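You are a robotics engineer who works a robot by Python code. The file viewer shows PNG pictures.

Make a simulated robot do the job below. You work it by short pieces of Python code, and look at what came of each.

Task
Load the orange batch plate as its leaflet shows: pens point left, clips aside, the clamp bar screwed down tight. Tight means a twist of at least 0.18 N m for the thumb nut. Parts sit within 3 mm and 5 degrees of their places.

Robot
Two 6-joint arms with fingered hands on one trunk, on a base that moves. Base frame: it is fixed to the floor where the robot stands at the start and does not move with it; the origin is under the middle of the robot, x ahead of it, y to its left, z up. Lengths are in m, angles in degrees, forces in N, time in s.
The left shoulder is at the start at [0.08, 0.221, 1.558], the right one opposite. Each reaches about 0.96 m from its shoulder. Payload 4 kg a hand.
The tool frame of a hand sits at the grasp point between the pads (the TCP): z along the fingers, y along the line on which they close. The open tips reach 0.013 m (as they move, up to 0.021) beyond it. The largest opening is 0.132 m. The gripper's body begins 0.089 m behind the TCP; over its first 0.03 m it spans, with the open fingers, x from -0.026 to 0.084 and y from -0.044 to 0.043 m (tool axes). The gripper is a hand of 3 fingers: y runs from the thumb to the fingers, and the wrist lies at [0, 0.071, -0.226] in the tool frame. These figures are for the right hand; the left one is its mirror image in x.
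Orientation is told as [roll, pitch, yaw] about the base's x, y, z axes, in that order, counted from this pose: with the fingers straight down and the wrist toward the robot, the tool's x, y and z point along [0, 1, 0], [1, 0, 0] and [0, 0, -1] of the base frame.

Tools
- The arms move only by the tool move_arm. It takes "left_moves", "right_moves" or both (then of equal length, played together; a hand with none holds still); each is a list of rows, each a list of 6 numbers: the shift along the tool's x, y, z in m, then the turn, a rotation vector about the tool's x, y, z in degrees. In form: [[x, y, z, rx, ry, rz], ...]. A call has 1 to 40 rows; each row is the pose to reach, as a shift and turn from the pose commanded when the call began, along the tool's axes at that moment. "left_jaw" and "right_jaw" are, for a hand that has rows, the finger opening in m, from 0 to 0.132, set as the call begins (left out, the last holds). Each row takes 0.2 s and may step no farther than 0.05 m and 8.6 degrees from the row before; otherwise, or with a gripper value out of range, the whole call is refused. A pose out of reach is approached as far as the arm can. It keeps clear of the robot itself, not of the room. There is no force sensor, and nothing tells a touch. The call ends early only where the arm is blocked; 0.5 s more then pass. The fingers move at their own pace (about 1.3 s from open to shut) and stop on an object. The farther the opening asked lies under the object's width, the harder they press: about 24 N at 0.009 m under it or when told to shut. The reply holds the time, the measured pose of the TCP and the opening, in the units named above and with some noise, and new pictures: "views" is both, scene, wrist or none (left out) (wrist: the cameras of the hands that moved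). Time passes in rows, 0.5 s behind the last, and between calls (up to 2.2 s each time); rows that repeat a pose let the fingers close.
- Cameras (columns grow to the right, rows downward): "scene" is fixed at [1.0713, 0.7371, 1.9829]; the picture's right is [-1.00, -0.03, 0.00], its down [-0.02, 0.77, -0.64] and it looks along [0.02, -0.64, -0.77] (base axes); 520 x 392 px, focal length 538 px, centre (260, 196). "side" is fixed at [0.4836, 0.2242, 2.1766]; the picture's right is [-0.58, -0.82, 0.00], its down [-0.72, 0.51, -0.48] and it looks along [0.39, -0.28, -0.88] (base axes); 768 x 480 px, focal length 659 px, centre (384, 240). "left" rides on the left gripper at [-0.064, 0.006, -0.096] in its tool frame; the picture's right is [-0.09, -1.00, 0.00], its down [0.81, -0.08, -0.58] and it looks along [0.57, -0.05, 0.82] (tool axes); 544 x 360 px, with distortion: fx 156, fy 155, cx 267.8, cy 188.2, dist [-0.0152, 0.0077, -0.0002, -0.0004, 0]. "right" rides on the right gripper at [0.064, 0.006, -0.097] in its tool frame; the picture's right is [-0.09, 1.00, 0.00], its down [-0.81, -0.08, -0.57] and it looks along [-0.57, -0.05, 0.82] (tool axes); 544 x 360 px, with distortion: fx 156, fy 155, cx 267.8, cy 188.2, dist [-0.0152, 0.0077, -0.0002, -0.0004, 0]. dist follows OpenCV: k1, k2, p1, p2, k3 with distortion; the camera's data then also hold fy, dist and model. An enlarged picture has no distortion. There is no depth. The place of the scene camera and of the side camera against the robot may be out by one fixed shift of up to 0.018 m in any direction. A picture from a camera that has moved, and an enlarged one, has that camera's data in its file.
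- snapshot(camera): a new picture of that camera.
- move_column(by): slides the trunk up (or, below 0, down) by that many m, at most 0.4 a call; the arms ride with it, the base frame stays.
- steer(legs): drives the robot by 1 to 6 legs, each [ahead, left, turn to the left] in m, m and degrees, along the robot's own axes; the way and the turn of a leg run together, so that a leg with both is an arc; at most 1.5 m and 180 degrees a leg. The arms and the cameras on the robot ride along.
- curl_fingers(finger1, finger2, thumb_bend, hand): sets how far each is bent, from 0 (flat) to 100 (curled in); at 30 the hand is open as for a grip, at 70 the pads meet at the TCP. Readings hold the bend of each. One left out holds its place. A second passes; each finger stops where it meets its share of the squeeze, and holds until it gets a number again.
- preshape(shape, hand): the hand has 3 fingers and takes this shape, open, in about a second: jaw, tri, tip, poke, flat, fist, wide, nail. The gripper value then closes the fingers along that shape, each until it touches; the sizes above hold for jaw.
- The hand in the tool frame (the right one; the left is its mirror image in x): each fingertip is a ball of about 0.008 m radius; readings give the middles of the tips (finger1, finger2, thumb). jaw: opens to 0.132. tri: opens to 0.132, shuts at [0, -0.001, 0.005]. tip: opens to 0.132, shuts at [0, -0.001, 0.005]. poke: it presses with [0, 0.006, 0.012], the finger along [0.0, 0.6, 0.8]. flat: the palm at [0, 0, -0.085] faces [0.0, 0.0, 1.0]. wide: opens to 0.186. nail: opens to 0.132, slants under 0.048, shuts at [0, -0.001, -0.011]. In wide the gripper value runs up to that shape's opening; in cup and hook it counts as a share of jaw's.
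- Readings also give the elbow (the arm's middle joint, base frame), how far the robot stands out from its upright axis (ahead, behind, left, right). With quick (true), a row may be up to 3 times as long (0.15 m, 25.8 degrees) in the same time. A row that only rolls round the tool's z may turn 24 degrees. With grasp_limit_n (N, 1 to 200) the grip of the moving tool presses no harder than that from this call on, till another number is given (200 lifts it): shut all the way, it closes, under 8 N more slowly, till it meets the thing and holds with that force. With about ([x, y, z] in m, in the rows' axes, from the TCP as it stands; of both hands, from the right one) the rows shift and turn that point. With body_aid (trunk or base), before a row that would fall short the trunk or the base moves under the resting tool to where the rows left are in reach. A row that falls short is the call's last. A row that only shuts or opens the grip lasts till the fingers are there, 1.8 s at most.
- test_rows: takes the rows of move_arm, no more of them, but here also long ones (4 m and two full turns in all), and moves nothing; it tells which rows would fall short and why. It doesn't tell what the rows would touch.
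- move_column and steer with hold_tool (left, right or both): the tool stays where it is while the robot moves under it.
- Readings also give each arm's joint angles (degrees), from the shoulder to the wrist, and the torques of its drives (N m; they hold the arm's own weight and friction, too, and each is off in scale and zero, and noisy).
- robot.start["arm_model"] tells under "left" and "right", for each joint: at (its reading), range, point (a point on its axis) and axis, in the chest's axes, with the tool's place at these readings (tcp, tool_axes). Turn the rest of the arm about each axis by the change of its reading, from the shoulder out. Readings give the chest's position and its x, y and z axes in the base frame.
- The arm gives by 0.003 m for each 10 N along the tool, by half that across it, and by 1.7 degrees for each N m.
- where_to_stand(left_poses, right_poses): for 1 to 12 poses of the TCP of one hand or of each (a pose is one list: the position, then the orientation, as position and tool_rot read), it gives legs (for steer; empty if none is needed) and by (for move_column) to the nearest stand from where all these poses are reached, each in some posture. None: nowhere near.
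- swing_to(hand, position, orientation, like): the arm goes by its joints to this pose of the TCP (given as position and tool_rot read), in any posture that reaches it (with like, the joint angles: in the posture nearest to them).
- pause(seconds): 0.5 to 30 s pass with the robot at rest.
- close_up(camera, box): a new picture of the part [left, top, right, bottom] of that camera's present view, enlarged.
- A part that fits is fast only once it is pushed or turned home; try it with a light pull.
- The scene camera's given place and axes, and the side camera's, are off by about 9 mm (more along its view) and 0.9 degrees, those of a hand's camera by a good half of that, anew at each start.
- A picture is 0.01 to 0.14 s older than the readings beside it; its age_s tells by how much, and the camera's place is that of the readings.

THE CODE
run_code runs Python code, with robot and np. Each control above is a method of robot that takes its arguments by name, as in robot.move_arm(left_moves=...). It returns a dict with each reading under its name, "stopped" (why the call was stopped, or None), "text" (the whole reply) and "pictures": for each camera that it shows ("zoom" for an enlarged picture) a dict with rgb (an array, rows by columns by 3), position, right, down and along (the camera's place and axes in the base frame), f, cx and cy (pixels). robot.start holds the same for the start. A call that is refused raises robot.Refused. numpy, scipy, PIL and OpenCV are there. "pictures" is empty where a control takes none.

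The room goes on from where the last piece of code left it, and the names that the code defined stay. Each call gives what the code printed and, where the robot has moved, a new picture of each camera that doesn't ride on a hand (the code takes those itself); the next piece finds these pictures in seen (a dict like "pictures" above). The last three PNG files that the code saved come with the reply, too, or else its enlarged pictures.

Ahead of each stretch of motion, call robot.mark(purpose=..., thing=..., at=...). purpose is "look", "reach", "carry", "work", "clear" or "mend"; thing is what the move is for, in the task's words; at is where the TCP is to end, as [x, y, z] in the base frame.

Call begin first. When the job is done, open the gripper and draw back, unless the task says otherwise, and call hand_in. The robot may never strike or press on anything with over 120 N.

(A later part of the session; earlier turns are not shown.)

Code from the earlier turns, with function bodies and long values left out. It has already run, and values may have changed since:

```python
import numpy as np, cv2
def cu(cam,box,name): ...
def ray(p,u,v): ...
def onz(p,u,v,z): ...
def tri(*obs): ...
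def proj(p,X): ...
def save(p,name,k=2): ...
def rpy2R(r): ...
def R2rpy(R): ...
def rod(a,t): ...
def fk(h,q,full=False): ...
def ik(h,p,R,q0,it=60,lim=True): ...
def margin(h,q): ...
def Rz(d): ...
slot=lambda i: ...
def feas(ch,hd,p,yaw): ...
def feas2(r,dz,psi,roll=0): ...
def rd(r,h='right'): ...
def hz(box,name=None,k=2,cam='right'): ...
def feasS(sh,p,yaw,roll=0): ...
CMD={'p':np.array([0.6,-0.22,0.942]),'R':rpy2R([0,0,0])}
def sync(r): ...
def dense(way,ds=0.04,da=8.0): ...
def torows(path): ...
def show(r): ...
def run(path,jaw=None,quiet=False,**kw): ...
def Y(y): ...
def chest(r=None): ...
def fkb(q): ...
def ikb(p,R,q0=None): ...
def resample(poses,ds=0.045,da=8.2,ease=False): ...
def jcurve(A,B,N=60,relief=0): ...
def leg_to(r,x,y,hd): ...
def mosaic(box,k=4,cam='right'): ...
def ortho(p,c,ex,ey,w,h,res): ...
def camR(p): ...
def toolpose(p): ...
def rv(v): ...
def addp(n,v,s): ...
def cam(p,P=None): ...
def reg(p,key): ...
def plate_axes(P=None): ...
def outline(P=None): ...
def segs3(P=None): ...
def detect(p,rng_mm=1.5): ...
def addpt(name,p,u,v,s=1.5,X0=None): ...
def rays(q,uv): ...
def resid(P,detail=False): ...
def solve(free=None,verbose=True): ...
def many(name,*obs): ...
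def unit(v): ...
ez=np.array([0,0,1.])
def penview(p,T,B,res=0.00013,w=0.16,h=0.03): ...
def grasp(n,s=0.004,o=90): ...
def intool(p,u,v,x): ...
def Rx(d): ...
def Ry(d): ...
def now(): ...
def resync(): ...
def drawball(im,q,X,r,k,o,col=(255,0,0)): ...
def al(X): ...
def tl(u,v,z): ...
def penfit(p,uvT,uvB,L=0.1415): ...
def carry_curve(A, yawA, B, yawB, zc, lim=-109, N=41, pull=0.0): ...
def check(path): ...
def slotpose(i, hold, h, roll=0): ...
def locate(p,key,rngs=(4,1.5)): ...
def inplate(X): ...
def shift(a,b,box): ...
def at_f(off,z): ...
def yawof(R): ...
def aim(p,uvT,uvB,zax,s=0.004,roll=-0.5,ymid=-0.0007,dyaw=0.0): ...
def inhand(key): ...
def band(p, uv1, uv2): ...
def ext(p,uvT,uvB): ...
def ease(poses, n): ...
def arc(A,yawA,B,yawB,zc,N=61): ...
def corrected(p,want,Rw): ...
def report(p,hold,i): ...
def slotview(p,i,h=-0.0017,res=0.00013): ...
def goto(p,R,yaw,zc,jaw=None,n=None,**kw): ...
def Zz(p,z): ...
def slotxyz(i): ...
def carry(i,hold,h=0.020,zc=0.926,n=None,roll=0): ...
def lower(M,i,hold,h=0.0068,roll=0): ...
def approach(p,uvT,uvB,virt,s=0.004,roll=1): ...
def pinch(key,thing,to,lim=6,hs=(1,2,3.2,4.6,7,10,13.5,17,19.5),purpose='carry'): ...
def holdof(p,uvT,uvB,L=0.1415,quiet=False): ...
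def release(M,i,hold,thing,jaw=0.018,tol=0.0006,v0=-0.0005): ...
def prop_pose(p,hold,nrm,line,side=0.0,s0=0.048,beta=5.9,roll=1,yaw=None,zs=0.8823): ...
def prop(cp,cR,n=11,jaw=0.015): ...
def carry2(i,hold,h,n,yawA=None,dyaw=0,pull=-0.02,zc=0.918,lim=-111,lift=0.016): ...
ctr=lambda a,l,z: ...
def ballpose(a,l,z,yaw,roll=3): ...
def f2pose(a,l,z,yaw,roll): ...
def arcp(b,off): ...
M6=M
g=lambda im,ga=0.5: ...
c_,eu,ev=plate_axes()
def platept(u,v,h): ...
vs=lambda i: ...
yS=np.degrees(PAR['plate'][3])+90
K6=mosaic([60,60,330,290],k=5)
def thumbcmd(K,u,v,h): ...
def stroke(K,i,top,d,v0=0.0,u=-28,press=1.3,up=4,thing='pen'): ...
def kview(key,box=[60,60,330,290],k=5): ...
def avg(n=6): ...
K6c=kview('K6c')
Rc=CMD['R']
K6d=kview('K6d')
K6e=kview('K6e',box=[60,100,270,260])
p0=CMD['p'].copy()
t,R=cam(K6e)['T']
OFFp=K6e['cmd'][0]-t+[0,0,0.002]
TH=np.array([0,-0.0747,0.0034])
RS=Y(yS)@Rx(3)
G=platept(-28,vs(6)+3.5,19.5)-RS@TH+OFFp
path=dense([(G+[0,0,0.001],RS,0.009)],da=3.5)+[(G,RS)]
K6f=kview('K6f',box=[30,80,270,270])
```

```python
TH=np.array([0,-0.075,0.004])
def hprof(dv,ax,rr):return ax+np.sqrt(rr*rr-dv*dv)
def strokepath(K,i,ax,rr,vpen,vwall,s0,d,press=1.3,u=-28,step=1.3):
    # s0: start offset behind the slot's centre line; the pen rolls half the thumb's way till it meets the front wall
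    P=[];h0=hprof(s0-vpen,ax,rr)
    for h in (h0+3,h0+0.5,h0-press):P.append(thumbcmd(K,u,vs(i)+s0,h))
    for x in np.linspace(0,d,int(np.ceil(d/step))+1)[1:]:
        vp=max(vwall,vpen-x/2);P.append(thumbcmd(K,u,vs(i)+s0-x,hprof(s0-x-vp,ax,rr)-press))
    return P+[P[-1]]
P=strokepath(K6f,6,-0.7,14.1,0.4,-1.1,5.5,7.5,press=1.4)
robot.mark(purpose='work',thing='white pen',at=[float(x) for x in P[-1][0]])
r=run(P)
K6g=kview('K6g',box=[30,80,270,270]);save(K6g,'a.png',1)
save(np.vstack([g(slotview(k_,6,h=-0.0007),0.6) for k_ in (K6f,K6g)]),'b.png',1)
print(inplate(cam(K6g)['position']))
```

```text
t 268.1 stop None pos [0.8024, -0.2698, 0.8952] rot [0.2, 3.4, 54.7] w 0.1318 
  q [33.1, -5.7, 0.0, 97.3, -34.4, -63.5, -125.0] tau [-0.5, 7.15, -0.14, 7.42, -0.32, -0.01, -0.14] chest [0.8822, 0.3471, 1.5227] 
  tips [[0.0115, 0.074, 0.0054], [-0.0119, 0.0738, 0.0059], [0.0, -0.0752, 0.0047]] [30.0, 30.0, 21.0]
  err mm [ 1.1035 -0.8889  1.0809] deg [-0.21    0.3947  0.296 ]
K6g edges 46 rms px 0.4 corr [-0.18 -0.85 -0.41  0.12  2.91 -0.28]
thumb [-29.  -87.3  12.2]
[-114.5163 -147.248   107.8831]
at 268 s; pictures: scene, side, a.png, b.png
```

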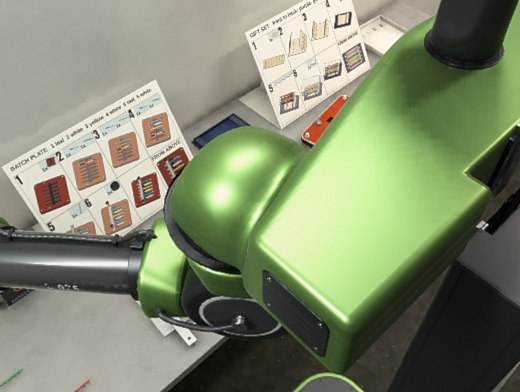

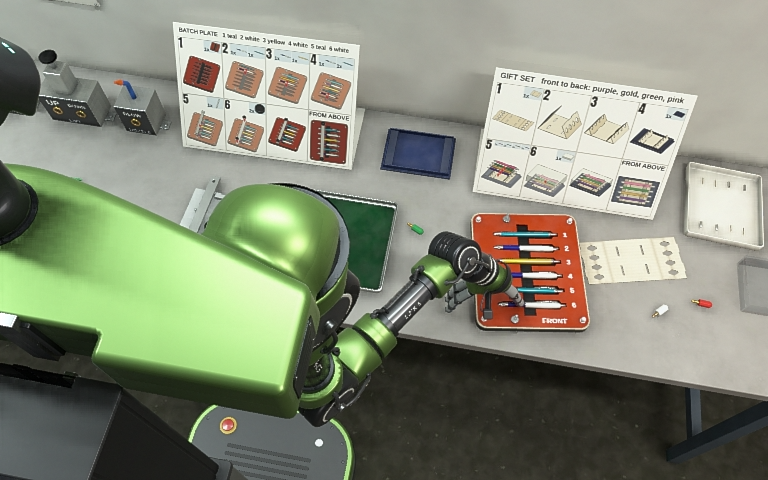

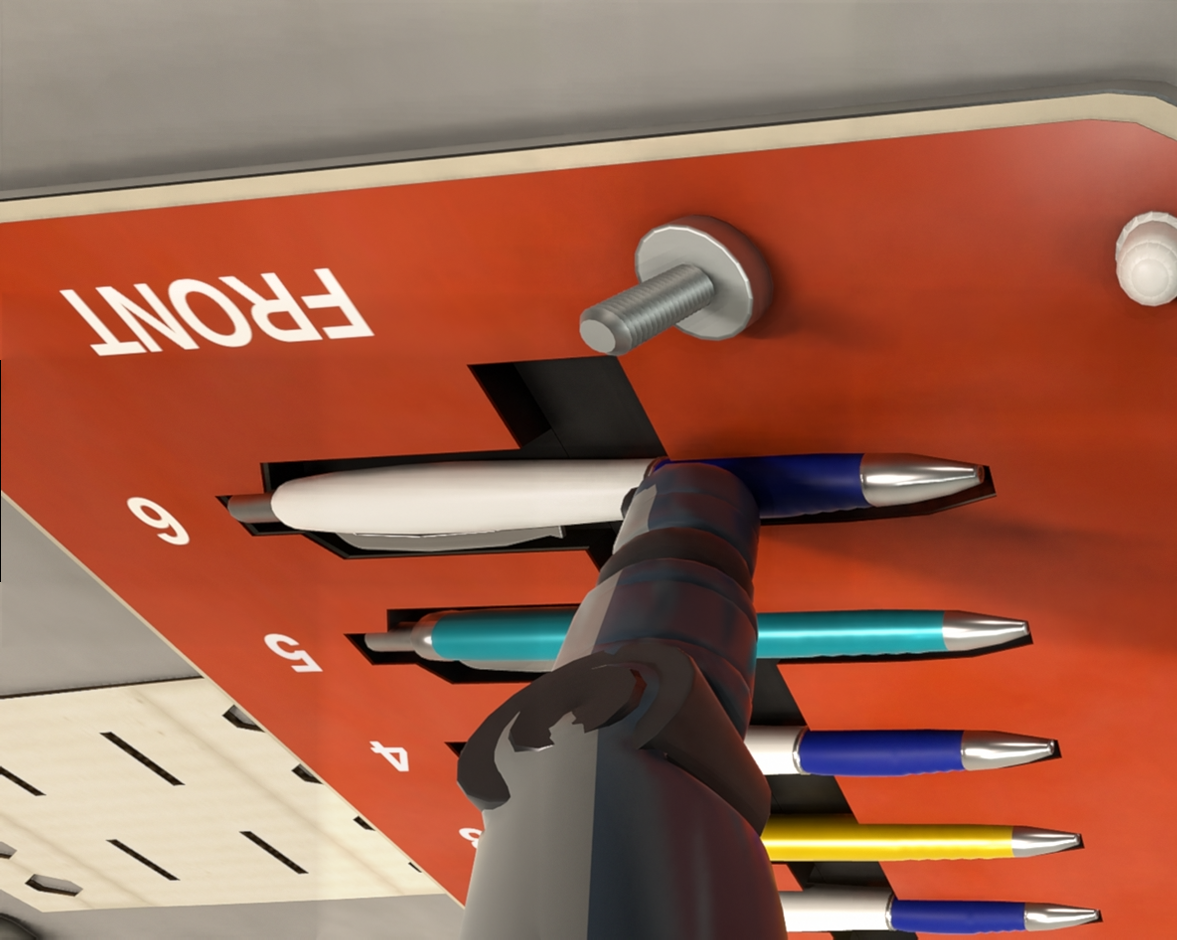

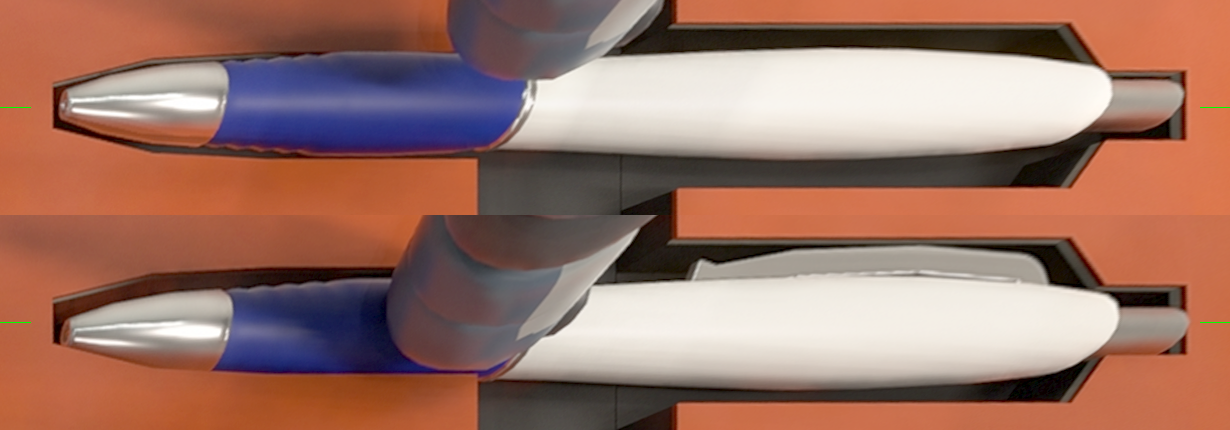

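```python
p0=CMD['p'].copy();Rc=CMD['R']
r=run([(p0-ev*0.0005+ez*h,Rc) for h in (0.0003,0.001,0.002,0.004,0.008)])
K6h=kview('K6h',box=[30,80,270,270])
save(np.vstack([g(slotview(k_,6,h=-0.0007),0.6) for k_ in (K6g,K6h)]),'b.png',1)
print(inplate(cam(K6h)['position']))
```

```text
t 269.8 stop None pos [0.8002, -0.2692, 0.9023] rot [0.1, 3.4, 54.6] w 0.1317 
  q [33.1, -5.7, 0.0, 98.6, -33.9, -64.6, -125.9] tau [-0.37, 7.93, -0.17, 8.58, -0.22, 0.06, -0.19] chest [0.8821, 0.3469, 1.5226] 
  tips [[0.0115, 0.074, 0.0054], [-0.0119, 0.0738, 0.0059], [-0.0004, -0.0743, 0.0039]] [30.0, 30.0, 30.0]
  err mm [-0.69   -0.58    0.1809] deg [-0.2676  0.3136  0.2016]
K6h edges 52 rms px 0.24 corr [-1.02 -1.2  -0.01  0.18  3.57  0.08]
thumb [-28.8 -87.5  19.4]
[-113.9851 -147.3557  115.5   ]
at 270 s; pictures: scene, side, b.png
```

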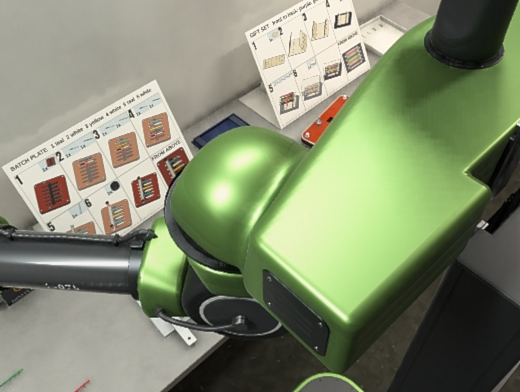

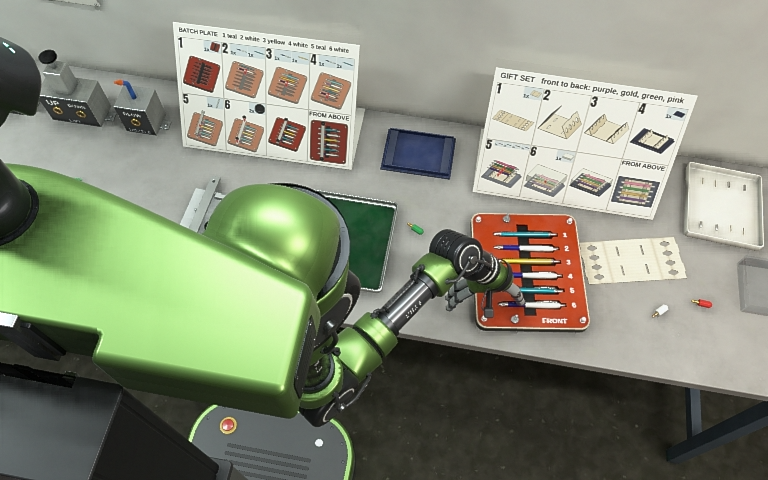

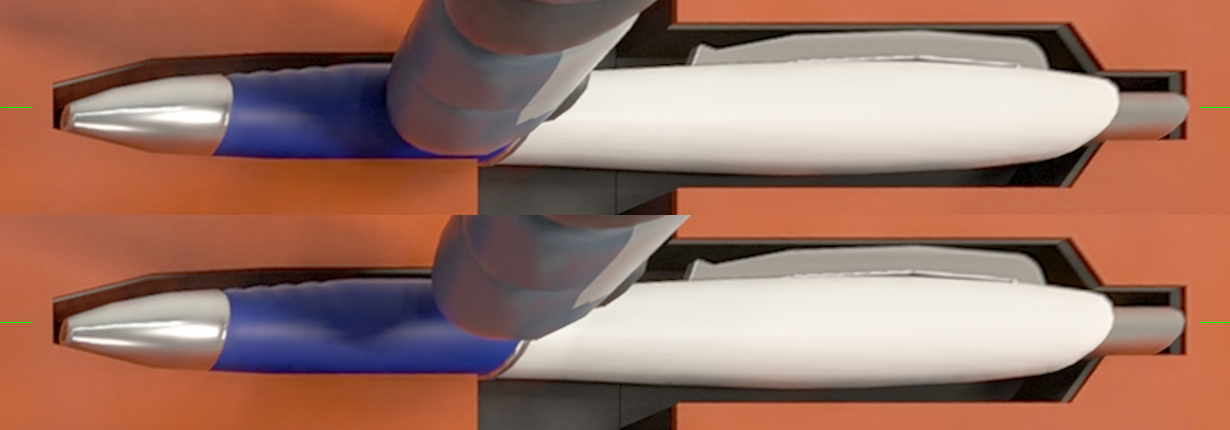

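```python
G,_=thumbcmd(K6h,-28,vs(3)+6.3,17.5)
robot.mark(purpose='reach',thing='yellow pen',at=[float(x) for x in G])
p0=CMD['p'].copy();d_=G-p0;d_[2]=0
path=[(np.r_[(p0+f*d_)[:2],z],Rc) for f,z in [(0.12,p0[2]+0.002),(0.38,p0[2]+0.003),(0.68,p0[2]+0.003),(0.9,p0[2]+0.002),(1,G[2]+0.001),(1,G[2])]]
r=run(path)
K3=kview('K3',box=[30,20,270,270]);save(K3,'a.png',1)
save(np.vstack([g(slotview(K3,i,h=hh),0.6) for i,hh in ((3,-.0017),(4,-.0007),(5,-.0017),(6,-.0007))]),'b.png',1)
print(inplate(cam(K3)['position']))
```

```text
t 271.6 stop None pos [0.8903, -0.3359, 0.9017] rot [0.2, 3.4, 54.6] w 0.1317 
  q [23.3, 8.1, 0.0, 82.7, -38.2, -68.8, -116.0] tau [-0.4, 12.92, -0.45, 8.25, -0.37, 0.14, -0.11] chest [0.8823, 0.3473, 1.5217] 
  tips [[0.0115, 0.074, 0.0054], [-0.0119, 0.0738, 0.0059], [-0.0004, -0.0743, 0.0039]] [30.0, 30.0, 30.0]
  err mm [-0.1981 -2.1242  1.5094] deg [-0.2097  0.3949  0.196 ]
K3 edges 71 rms px 0.44 corr [ 1.12 -1.07  1.42  3.36 -1.03 -0.34]
thumb [-27.4  23.2  17.9]
[-112.2702  -36.2754  114.4601]
at 272 s; pictures: scene, side, a.png, b.png
```

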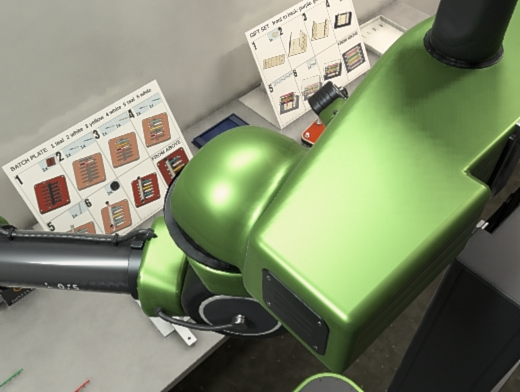

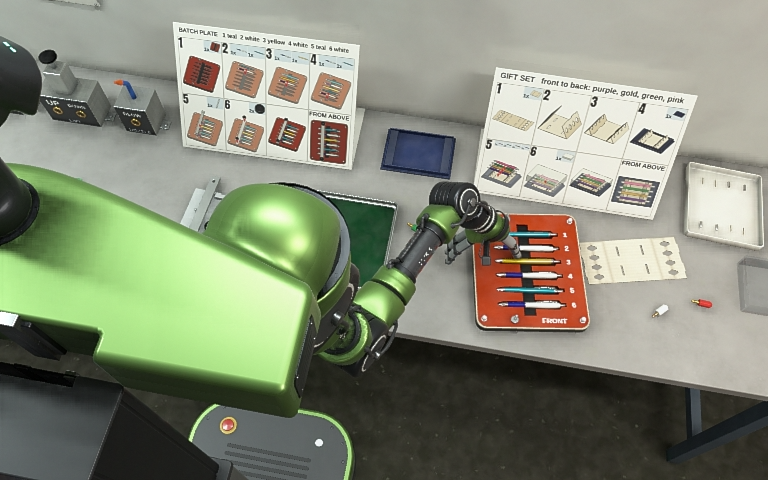

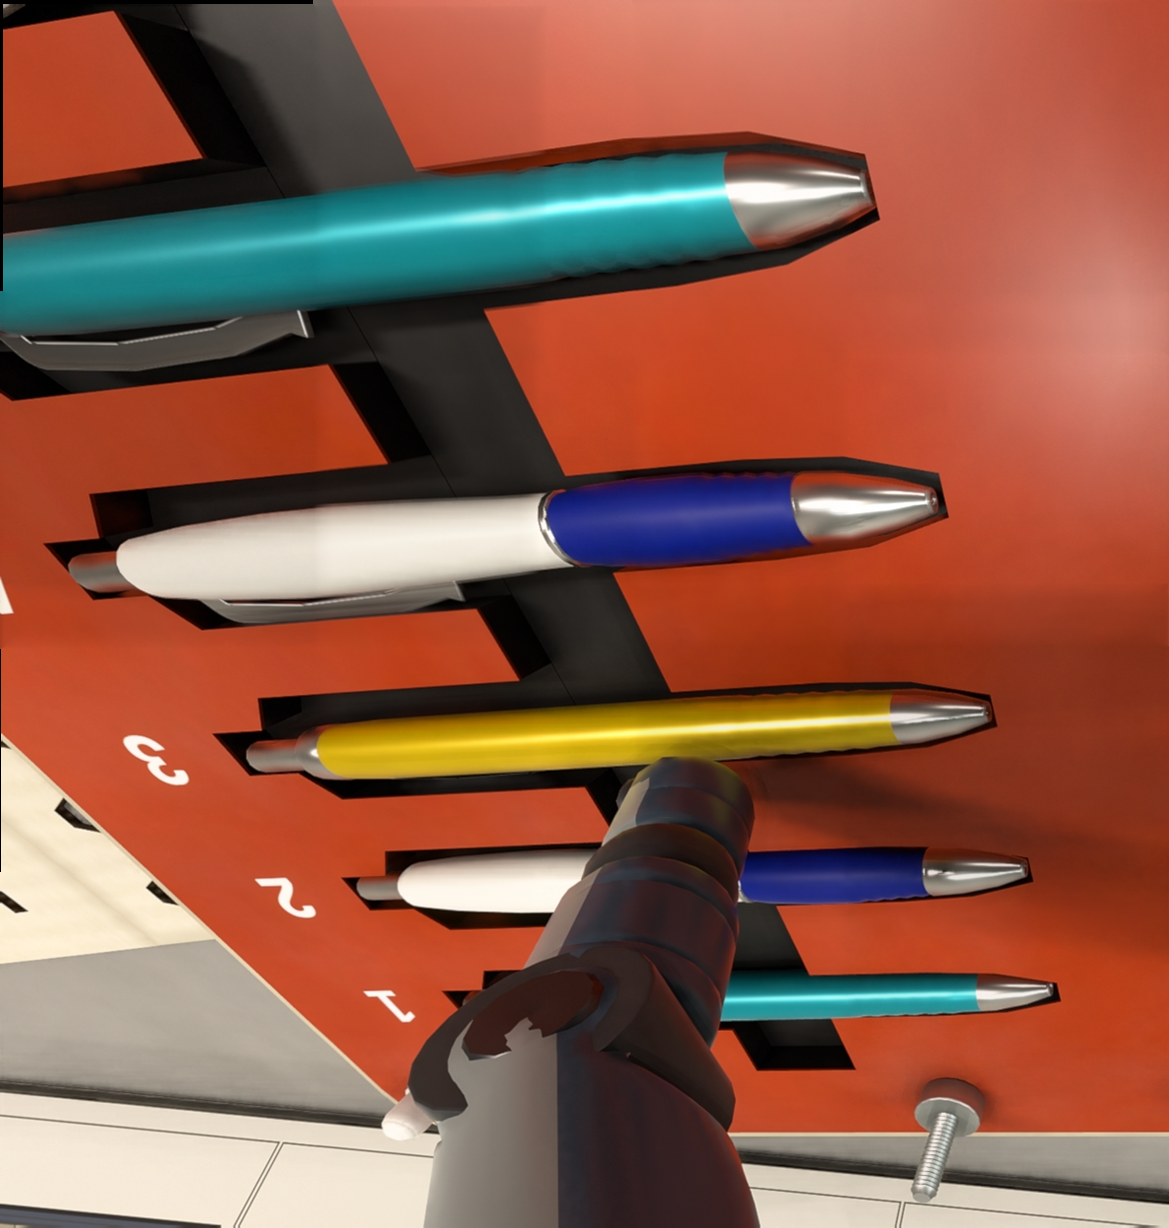

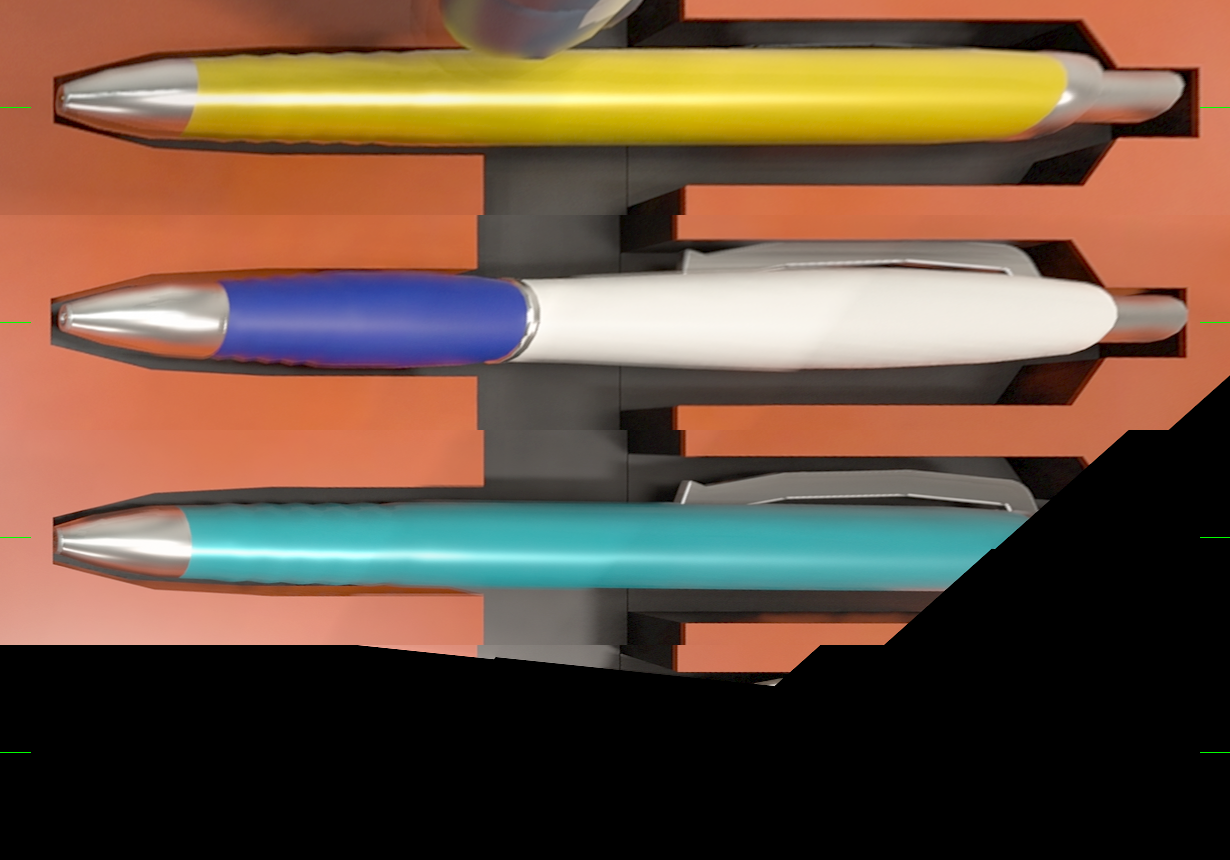

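```python
Zt=mosaic([0,0,140,90],k=5);Zt['key']='K3';Zt['tool']=K3['tool'];save(g(Zt['rgb'],0.6),'a.png',1.5)
def clipview(p,i,h,res=0.00005):
    return g(ortho(cam(p),platept(33,vs(i)+2,h),eu,ev,0.064,0.022,res),0.6)
ims=[clipview(K6h,6,-0.7),clipview(K3,4,-0.7),clipview(K3,5,-1.7)]
for im in ims:
    for y in range(0,440,20):cv2.line(im,(0,y),(12 if y%100 else 25,y),(0,255,0),1)
save(np.vstack(ims),'b.png',1)
zs=robot.close_up(camera='side',box=[490,222,590,322])['pictures']['zoom'];save(zs,'c.png',1.5)
```

```text
at 272 s; pictures: a.png, b.png, c.png
```

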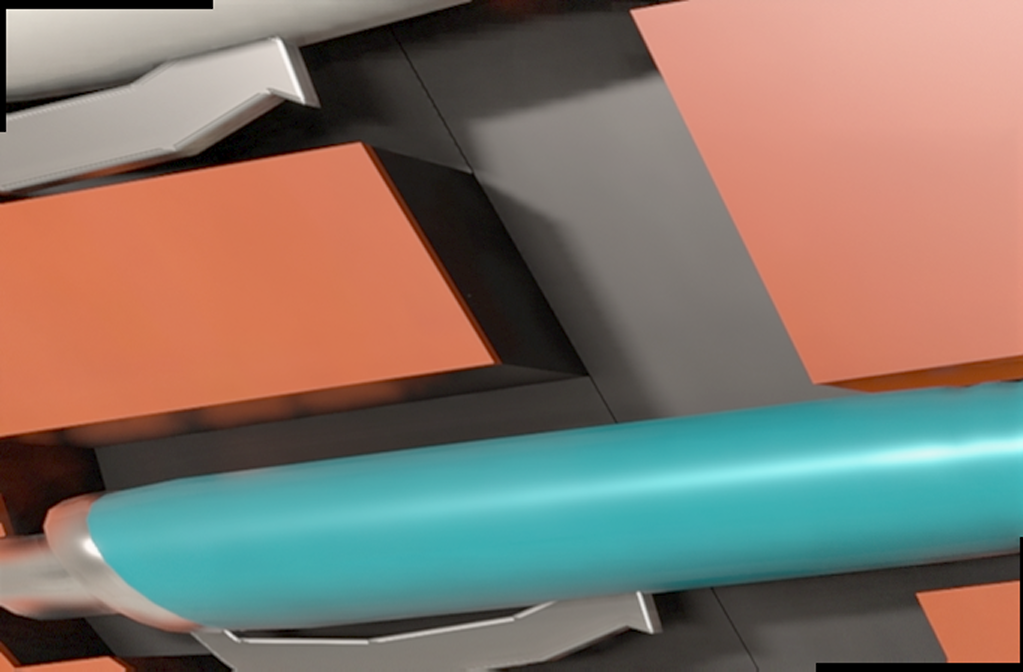

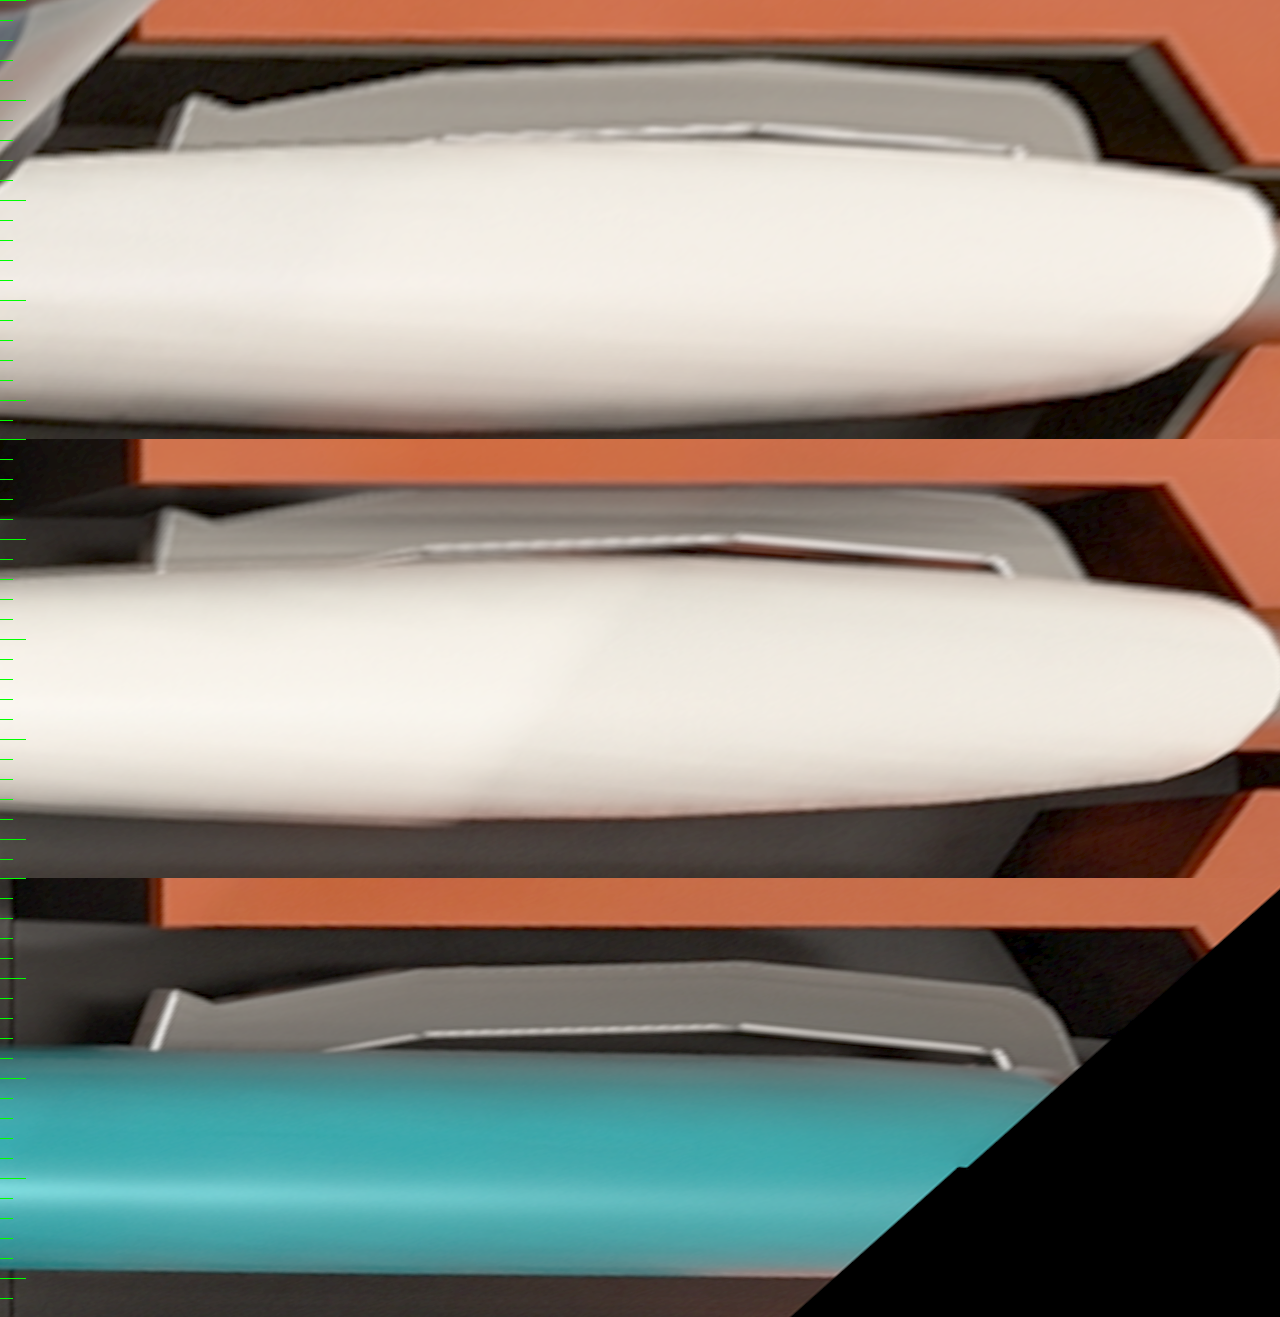

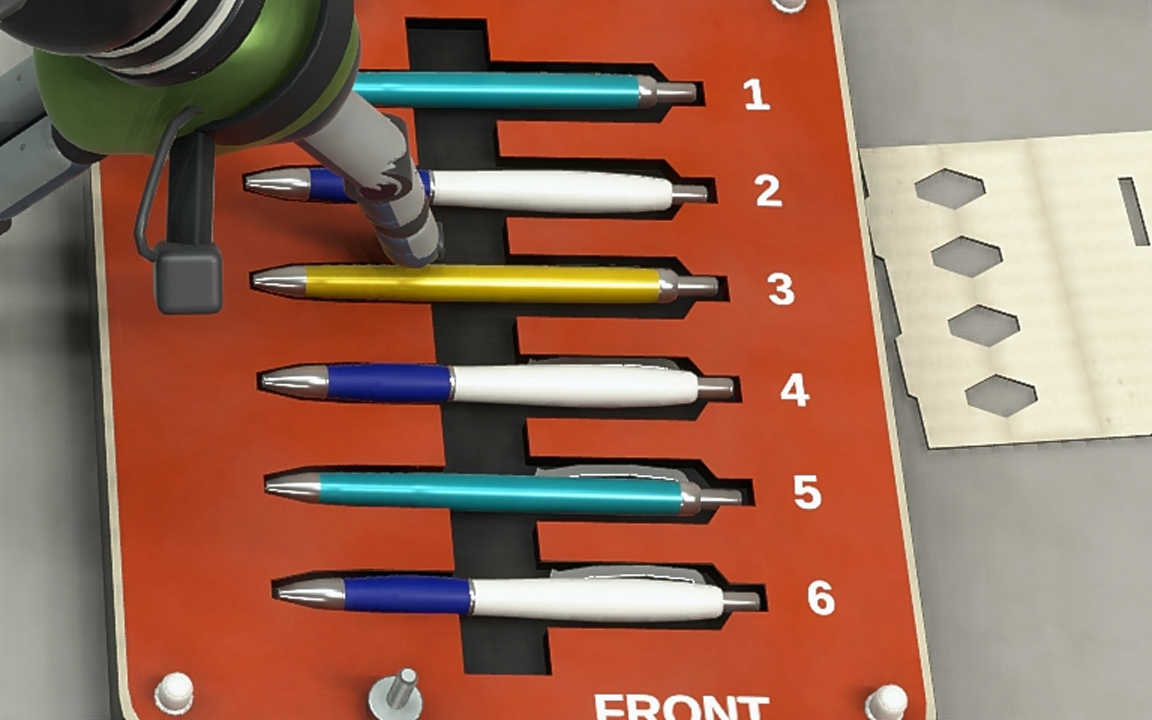

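```python
def o2img(p,i,h,x,y,res=0.00005):
    X=platept(33+(x+0.5-640)*res*1e3,vs(i)+2+(220-y-0.5)*res*1e3,h);return proj(cam(p),X)
a=o2img(K6h,6,-0.7,193,97)
X,e=tri((cam(K6h),*a),(cam(Zt),303/1.5,103/1.5));print('corner6',inplate(X)-[0,vs(6),0],np.array(e)*1e3)
# reference: plate corner next to it
a=o2img(K6h,6,-0.7,140,39);Xr,e=tri((cam(K6h),*a),(cam(Zt),361/1.5,143/1.5));print('ref',inplate(Xr)-[0,vs(6),0],np.array(e)*1e3)
# thickness of the clip
o,d=ray(cam(Zt),320/1.5,107/1.5);s=((X-o)@eu)/(d@eu);print('bottom',inplate(o+s*d)-[0,vs(6),0])
o,d=ray(cam(Zt),278/1.5,38/1.5);s=((X-o)@eu)/(d@eu);print('inner top (if same u)',inplate(o+s*d)-[0,vs(6),0])
ims=[clipview(K6f,5,-1.7),clipview(M6,5,-1.7),clipview(K6,5,-1.7)]
save(np.vstack(ims),'b.png',1)
```

```text
corner6 [10.4475  7.9979 -0.4942] [0.0046 0.0046]
ref [ 7.21   10.5328  0.0803] [0.003 0.003]
bottom [10.4475  7.9443 -1.5716]
inner top (if same u) [10.4475  4.4594 -1.5921]
at 272 s; pictures: b.png
```

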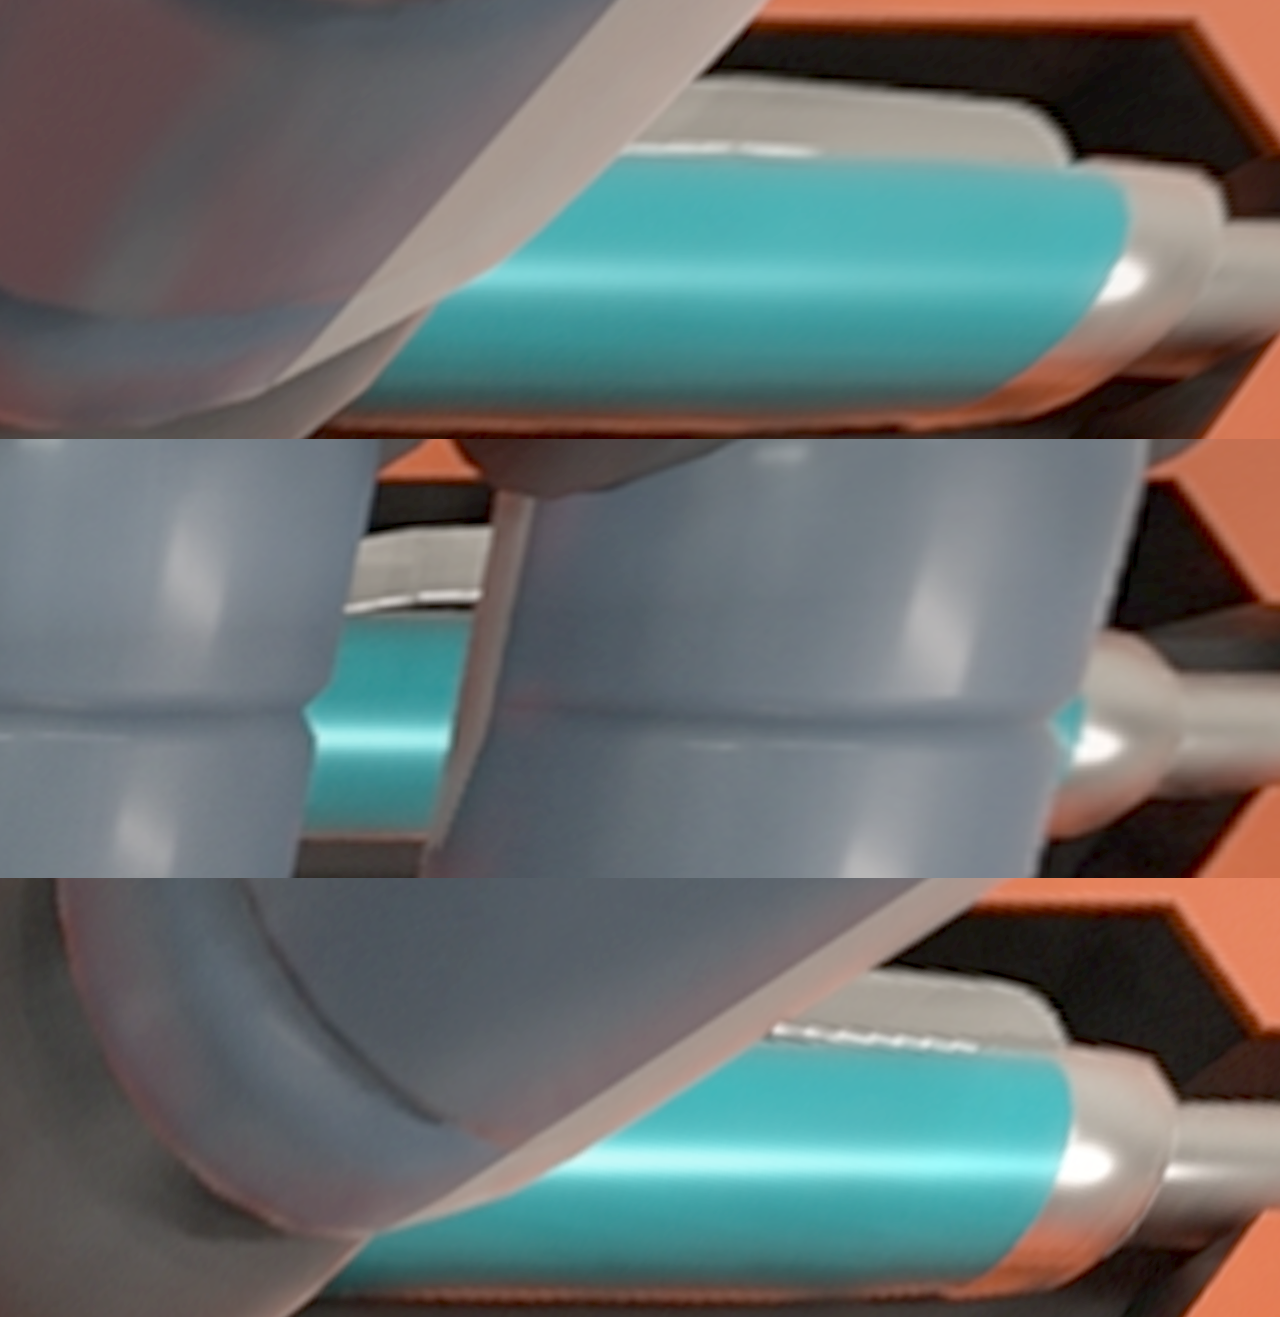

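```python
P=strokepath(K3,3,-1.7,13.5,1.3,-1.3,5.3,6.3,press=1.4)
robot.mark(purpose='work',thing='yellow pen',at=[float(x) for x in P[-1][0]])
r=run(P)
def cview(key,i,h):
    K=kview(key,box=[30,80,270,270]);cp_=inplate(cam(K)['position']);ta=(vs(i)-cp_[1])/(cp_[2]-h);print('tan',round(ta,3))
    im=g(ortho(cam(K),platept(33,vs(i)+2,h),eu,ev,0.064,0.022,0.00005),0.6)
    for y in range(0,440,20):cv2.line(im,(0,y),(12 if y%100 else 25,y),(0,255,0),1)
    sv=g(slotview(K,i,h=h/1e3),0.6);sv=np.hstack([sv,np.zeros((sv.shape[0],1280-sv.shape[1],3),np.uint8)])
    save(np.vstack([im,sv]),'b.png',1);K['ta']=ta;return K
def droop(K,yclip,ytop,ybot,rho):
    ax=(ytop+ybot)/2;off=(ax-yclip)*0.05;ta=K['ta']
    from scipy.optimize import brentq
    return round(2+(220-ax)*0.05,2),round(brentq(lambda a:rho*(np.cos(a)-ta*np.sin(a))+0.58*(np.sin(a)+ta*np.cos(a))-off,-0.35,1)*57.3,1)
K3b=cview('K3b',3,-1.7)
```

```text
t 274.4 stop None pos [0.8869, -0.3289, 0.8931] rot [0.1, 3.6, 54.6] w 0.1318 
  q [23.5, 7.0, 0.0, 82.8, -38.6, -67.6, -115.3] tau [0.37, 10.22, -0.2, 7.69, 0.0, -0.2, -0.2] chest [0.8822, 0.3477, 1.5218] 
  tips [[0.0115, 0.074, 0.0054], [-0.0119, 0.0738, 0.0059], [0.0, -0.0764, 0.0039]] [30.0, 30.0, 29.0]
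  err mm [1.9367 0.1304 0.4526] deg [-0.4305  0.4297  0.2014]
K3b edges 59 rms px 0.47 corr [-1.66  0.36  1.34  2.74  1.09  1.73]
thumb [-29.4  15.8  10.7]
tan 0.566
at 275 s; pictures: scene, side, b.png
```

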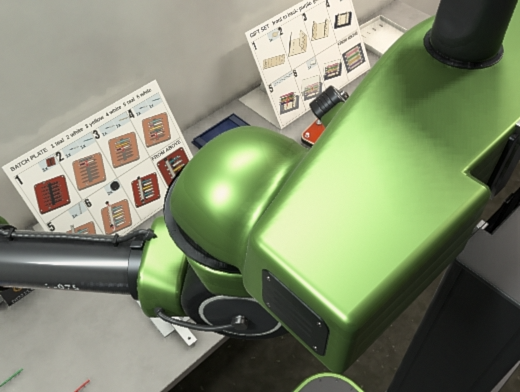

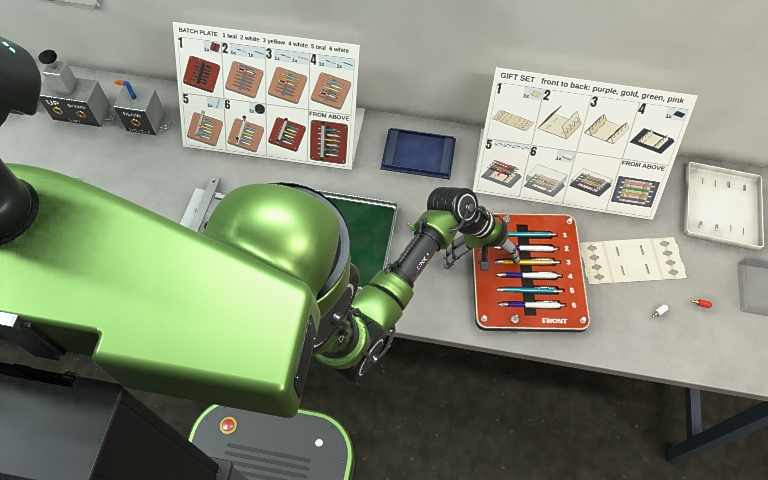

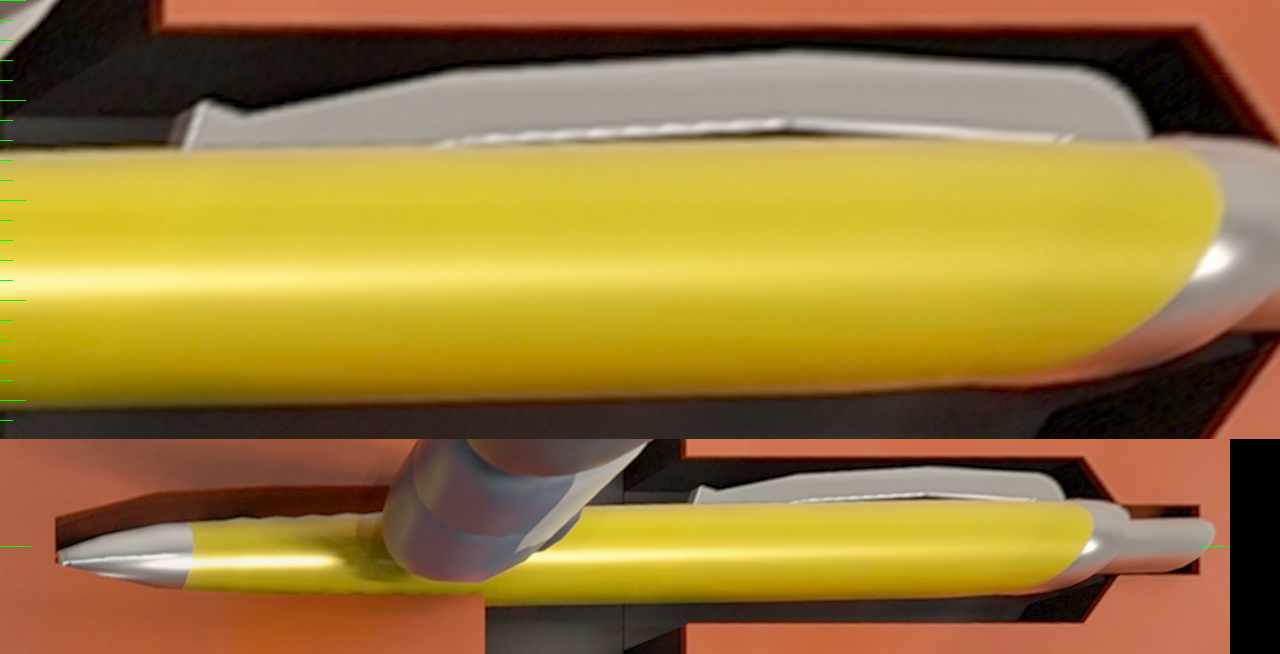

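```python
print(droop(K3b,52,140,391,10.06))
def liftto(K,i,s0,h,thing):
    p0=CMD['p'].copy();Rc=CMD['R']
    G,_=thumbcmd(K,-24,vs(i)+s0,h);G=G-[0,0,0.0008]
    d_=G-p0;d_[2]=0;zt=max(p0[2]+0.011,G[2]+0.001)
    path=[(p0+ez*x,Rc) for x in (0.0006,0.0015,0.003,0.006)]+[(np.r_[(p0+f*d_)[:2],z],Rc) for f,z in [(0.15,zt-0.001),(0.55,zt),(0.9,zt),(1,G[2])]]
    robot.mark(purpose='reach',thing=thing,at=[float(x) for x in G])
    return run(path)
r=liftto(K3b,2,5.5,18.5,'white pen')
K2=kview('K2',box=[10,20,270,270])
save(np.vstack([g(slotview(K2,i,h=hh),0.6) for i,hh in ((2,-.0007),(3,-.0017),(4,-.0007))]),'a.png',1)
save(np.vstack([clipview(K2,3,-1.7),clipview(K2,4,-0.7)]),'b.png',1)
print(inplate(cam(K2)['position']))
```

```text
(-0.27, -3.4)
t 276.7 stop None pos [0.9147, -0.3566, 0.8991] rot [0.3, 3.2, 54.6] w 0.1318 
  q [21.5, 12.9, 0.0, 76.2, -39.1, -68.5, -113.2] tau [-0.7, 14.7, -0.14, 8.32, -0.47, 0.11, -0.1] chest [0.8822, 0.3474, 1.5217] 
  tips [[0.0115, 0.074, 0.0054], [-0.0119, 0.0738, 0.0059], [0.0001, -0.0748, 0.0037]] [30.0, 30.0, 25.0]
  err mm [-0.1582  0.4256 -0.5656] deg [0.0112 0.36   0.191 ]
K2 edges 80 rms px 1.72 corr [ 0.25 -0.45  1.43  3.22  0.96  1.27]
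thumb [-24.3  55.5  16. ]
[-109.101    -4.4158  112.3578]
at 277 s; pictures: scene, side, a.png, b.png
```

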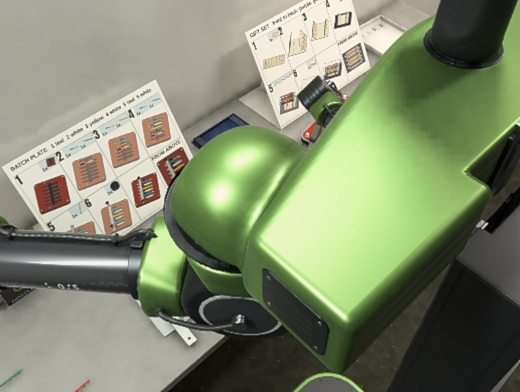

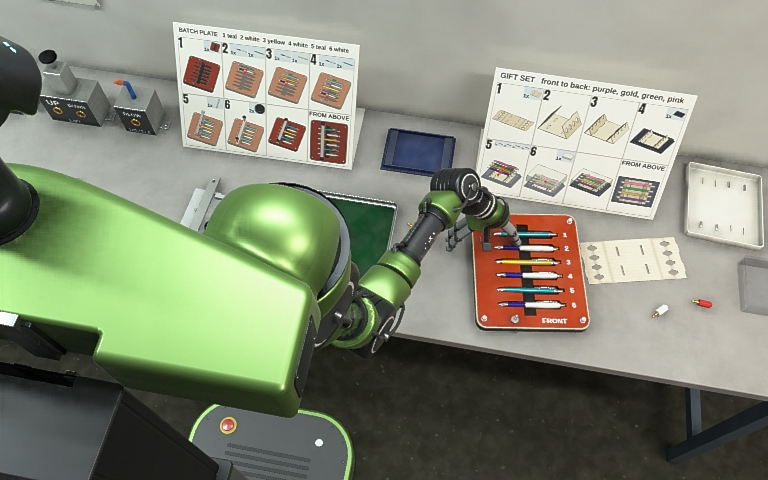

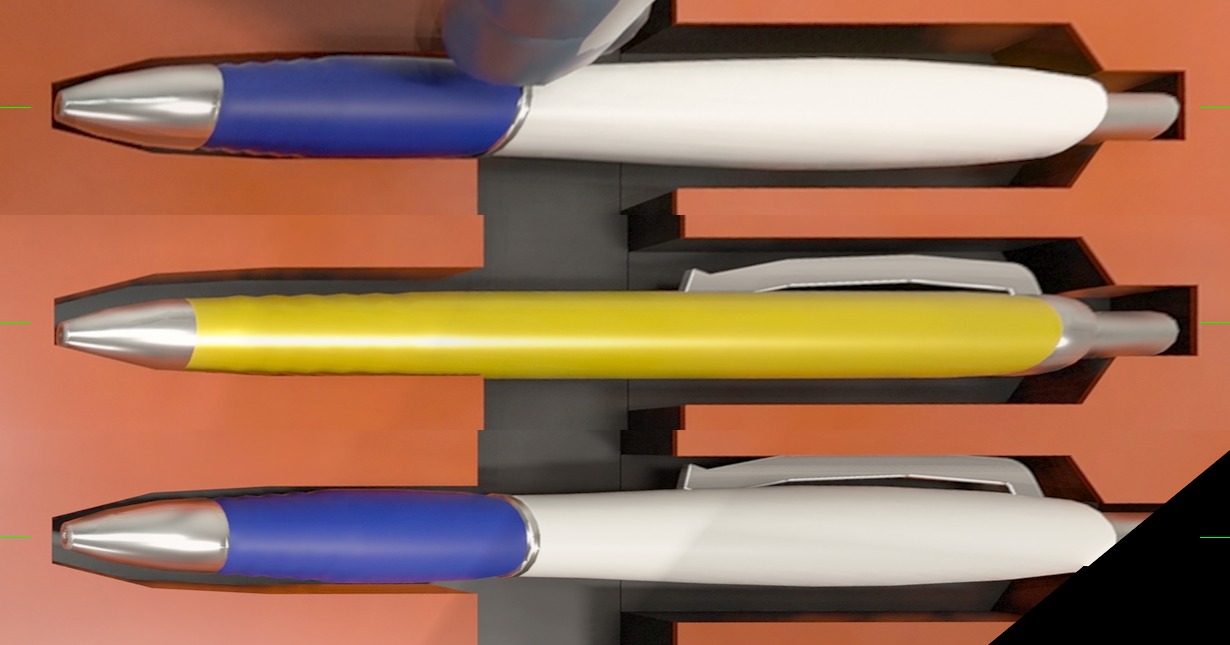

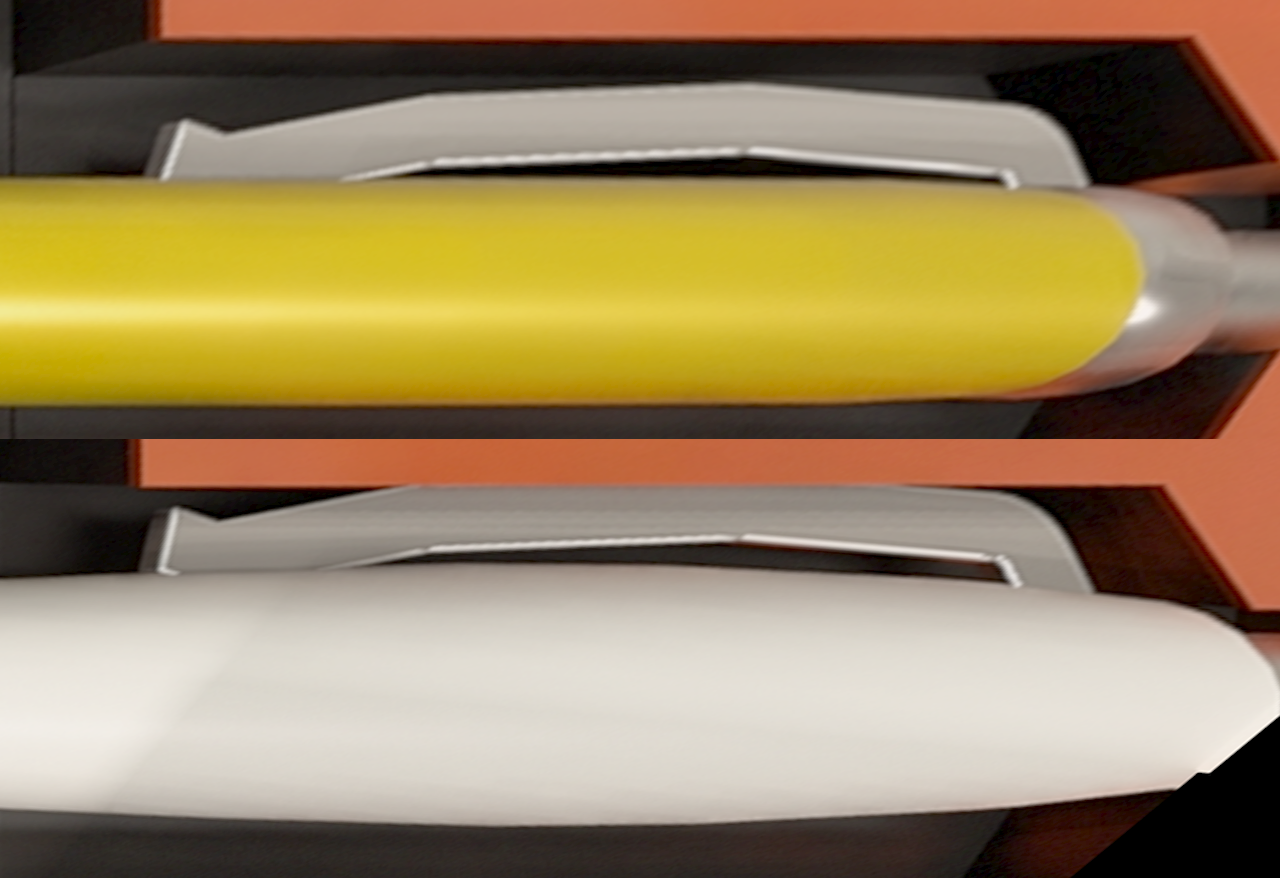

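```python
P=strokepath(K2,2,-0.7,14.1,-0.2,-1.1,4.5,6.2,press=1.5,u=-26)[1:]
robot.mark(purpose='work',thing='white pen',at=[float(x) for x in P[-1][0]])
r=run(P)
K2b=cview('K2b',2,-0.7)
```

```text
t 279.0 stop None pos [0.9119, -0.3511, 0.8958] rot [0.3, 3.4, 54.6] w 0.1305 
  q [21.6, 11.9, 0.0, 77.0, -39.2, -68.3, -113.1] tau [-0.36, 13.91, -0.11, 8.41, -0.36, -0.06, -0.15] chest [0.8823, 0.3473, 1.5217] 
  tips [[0.0115, 0.074, 0.0054], [-0.0119, 0.0738, 0.0059], [0.0001, -0.0748, 0.0037]] [30.0, 30.0, 31.0]
  err mm [1.1015 0.8778 0.255 ] deg [-0.1517  0.4761  0.1905]
K2b edges 56 rms px 0.46 corr [ 0.27 -0.74  0.75  2.62  0.73  0.42]
thumb [-26.7  49.4  13.1]
tan 0.557
at 279 s; pictures: scene, side, b.png
```

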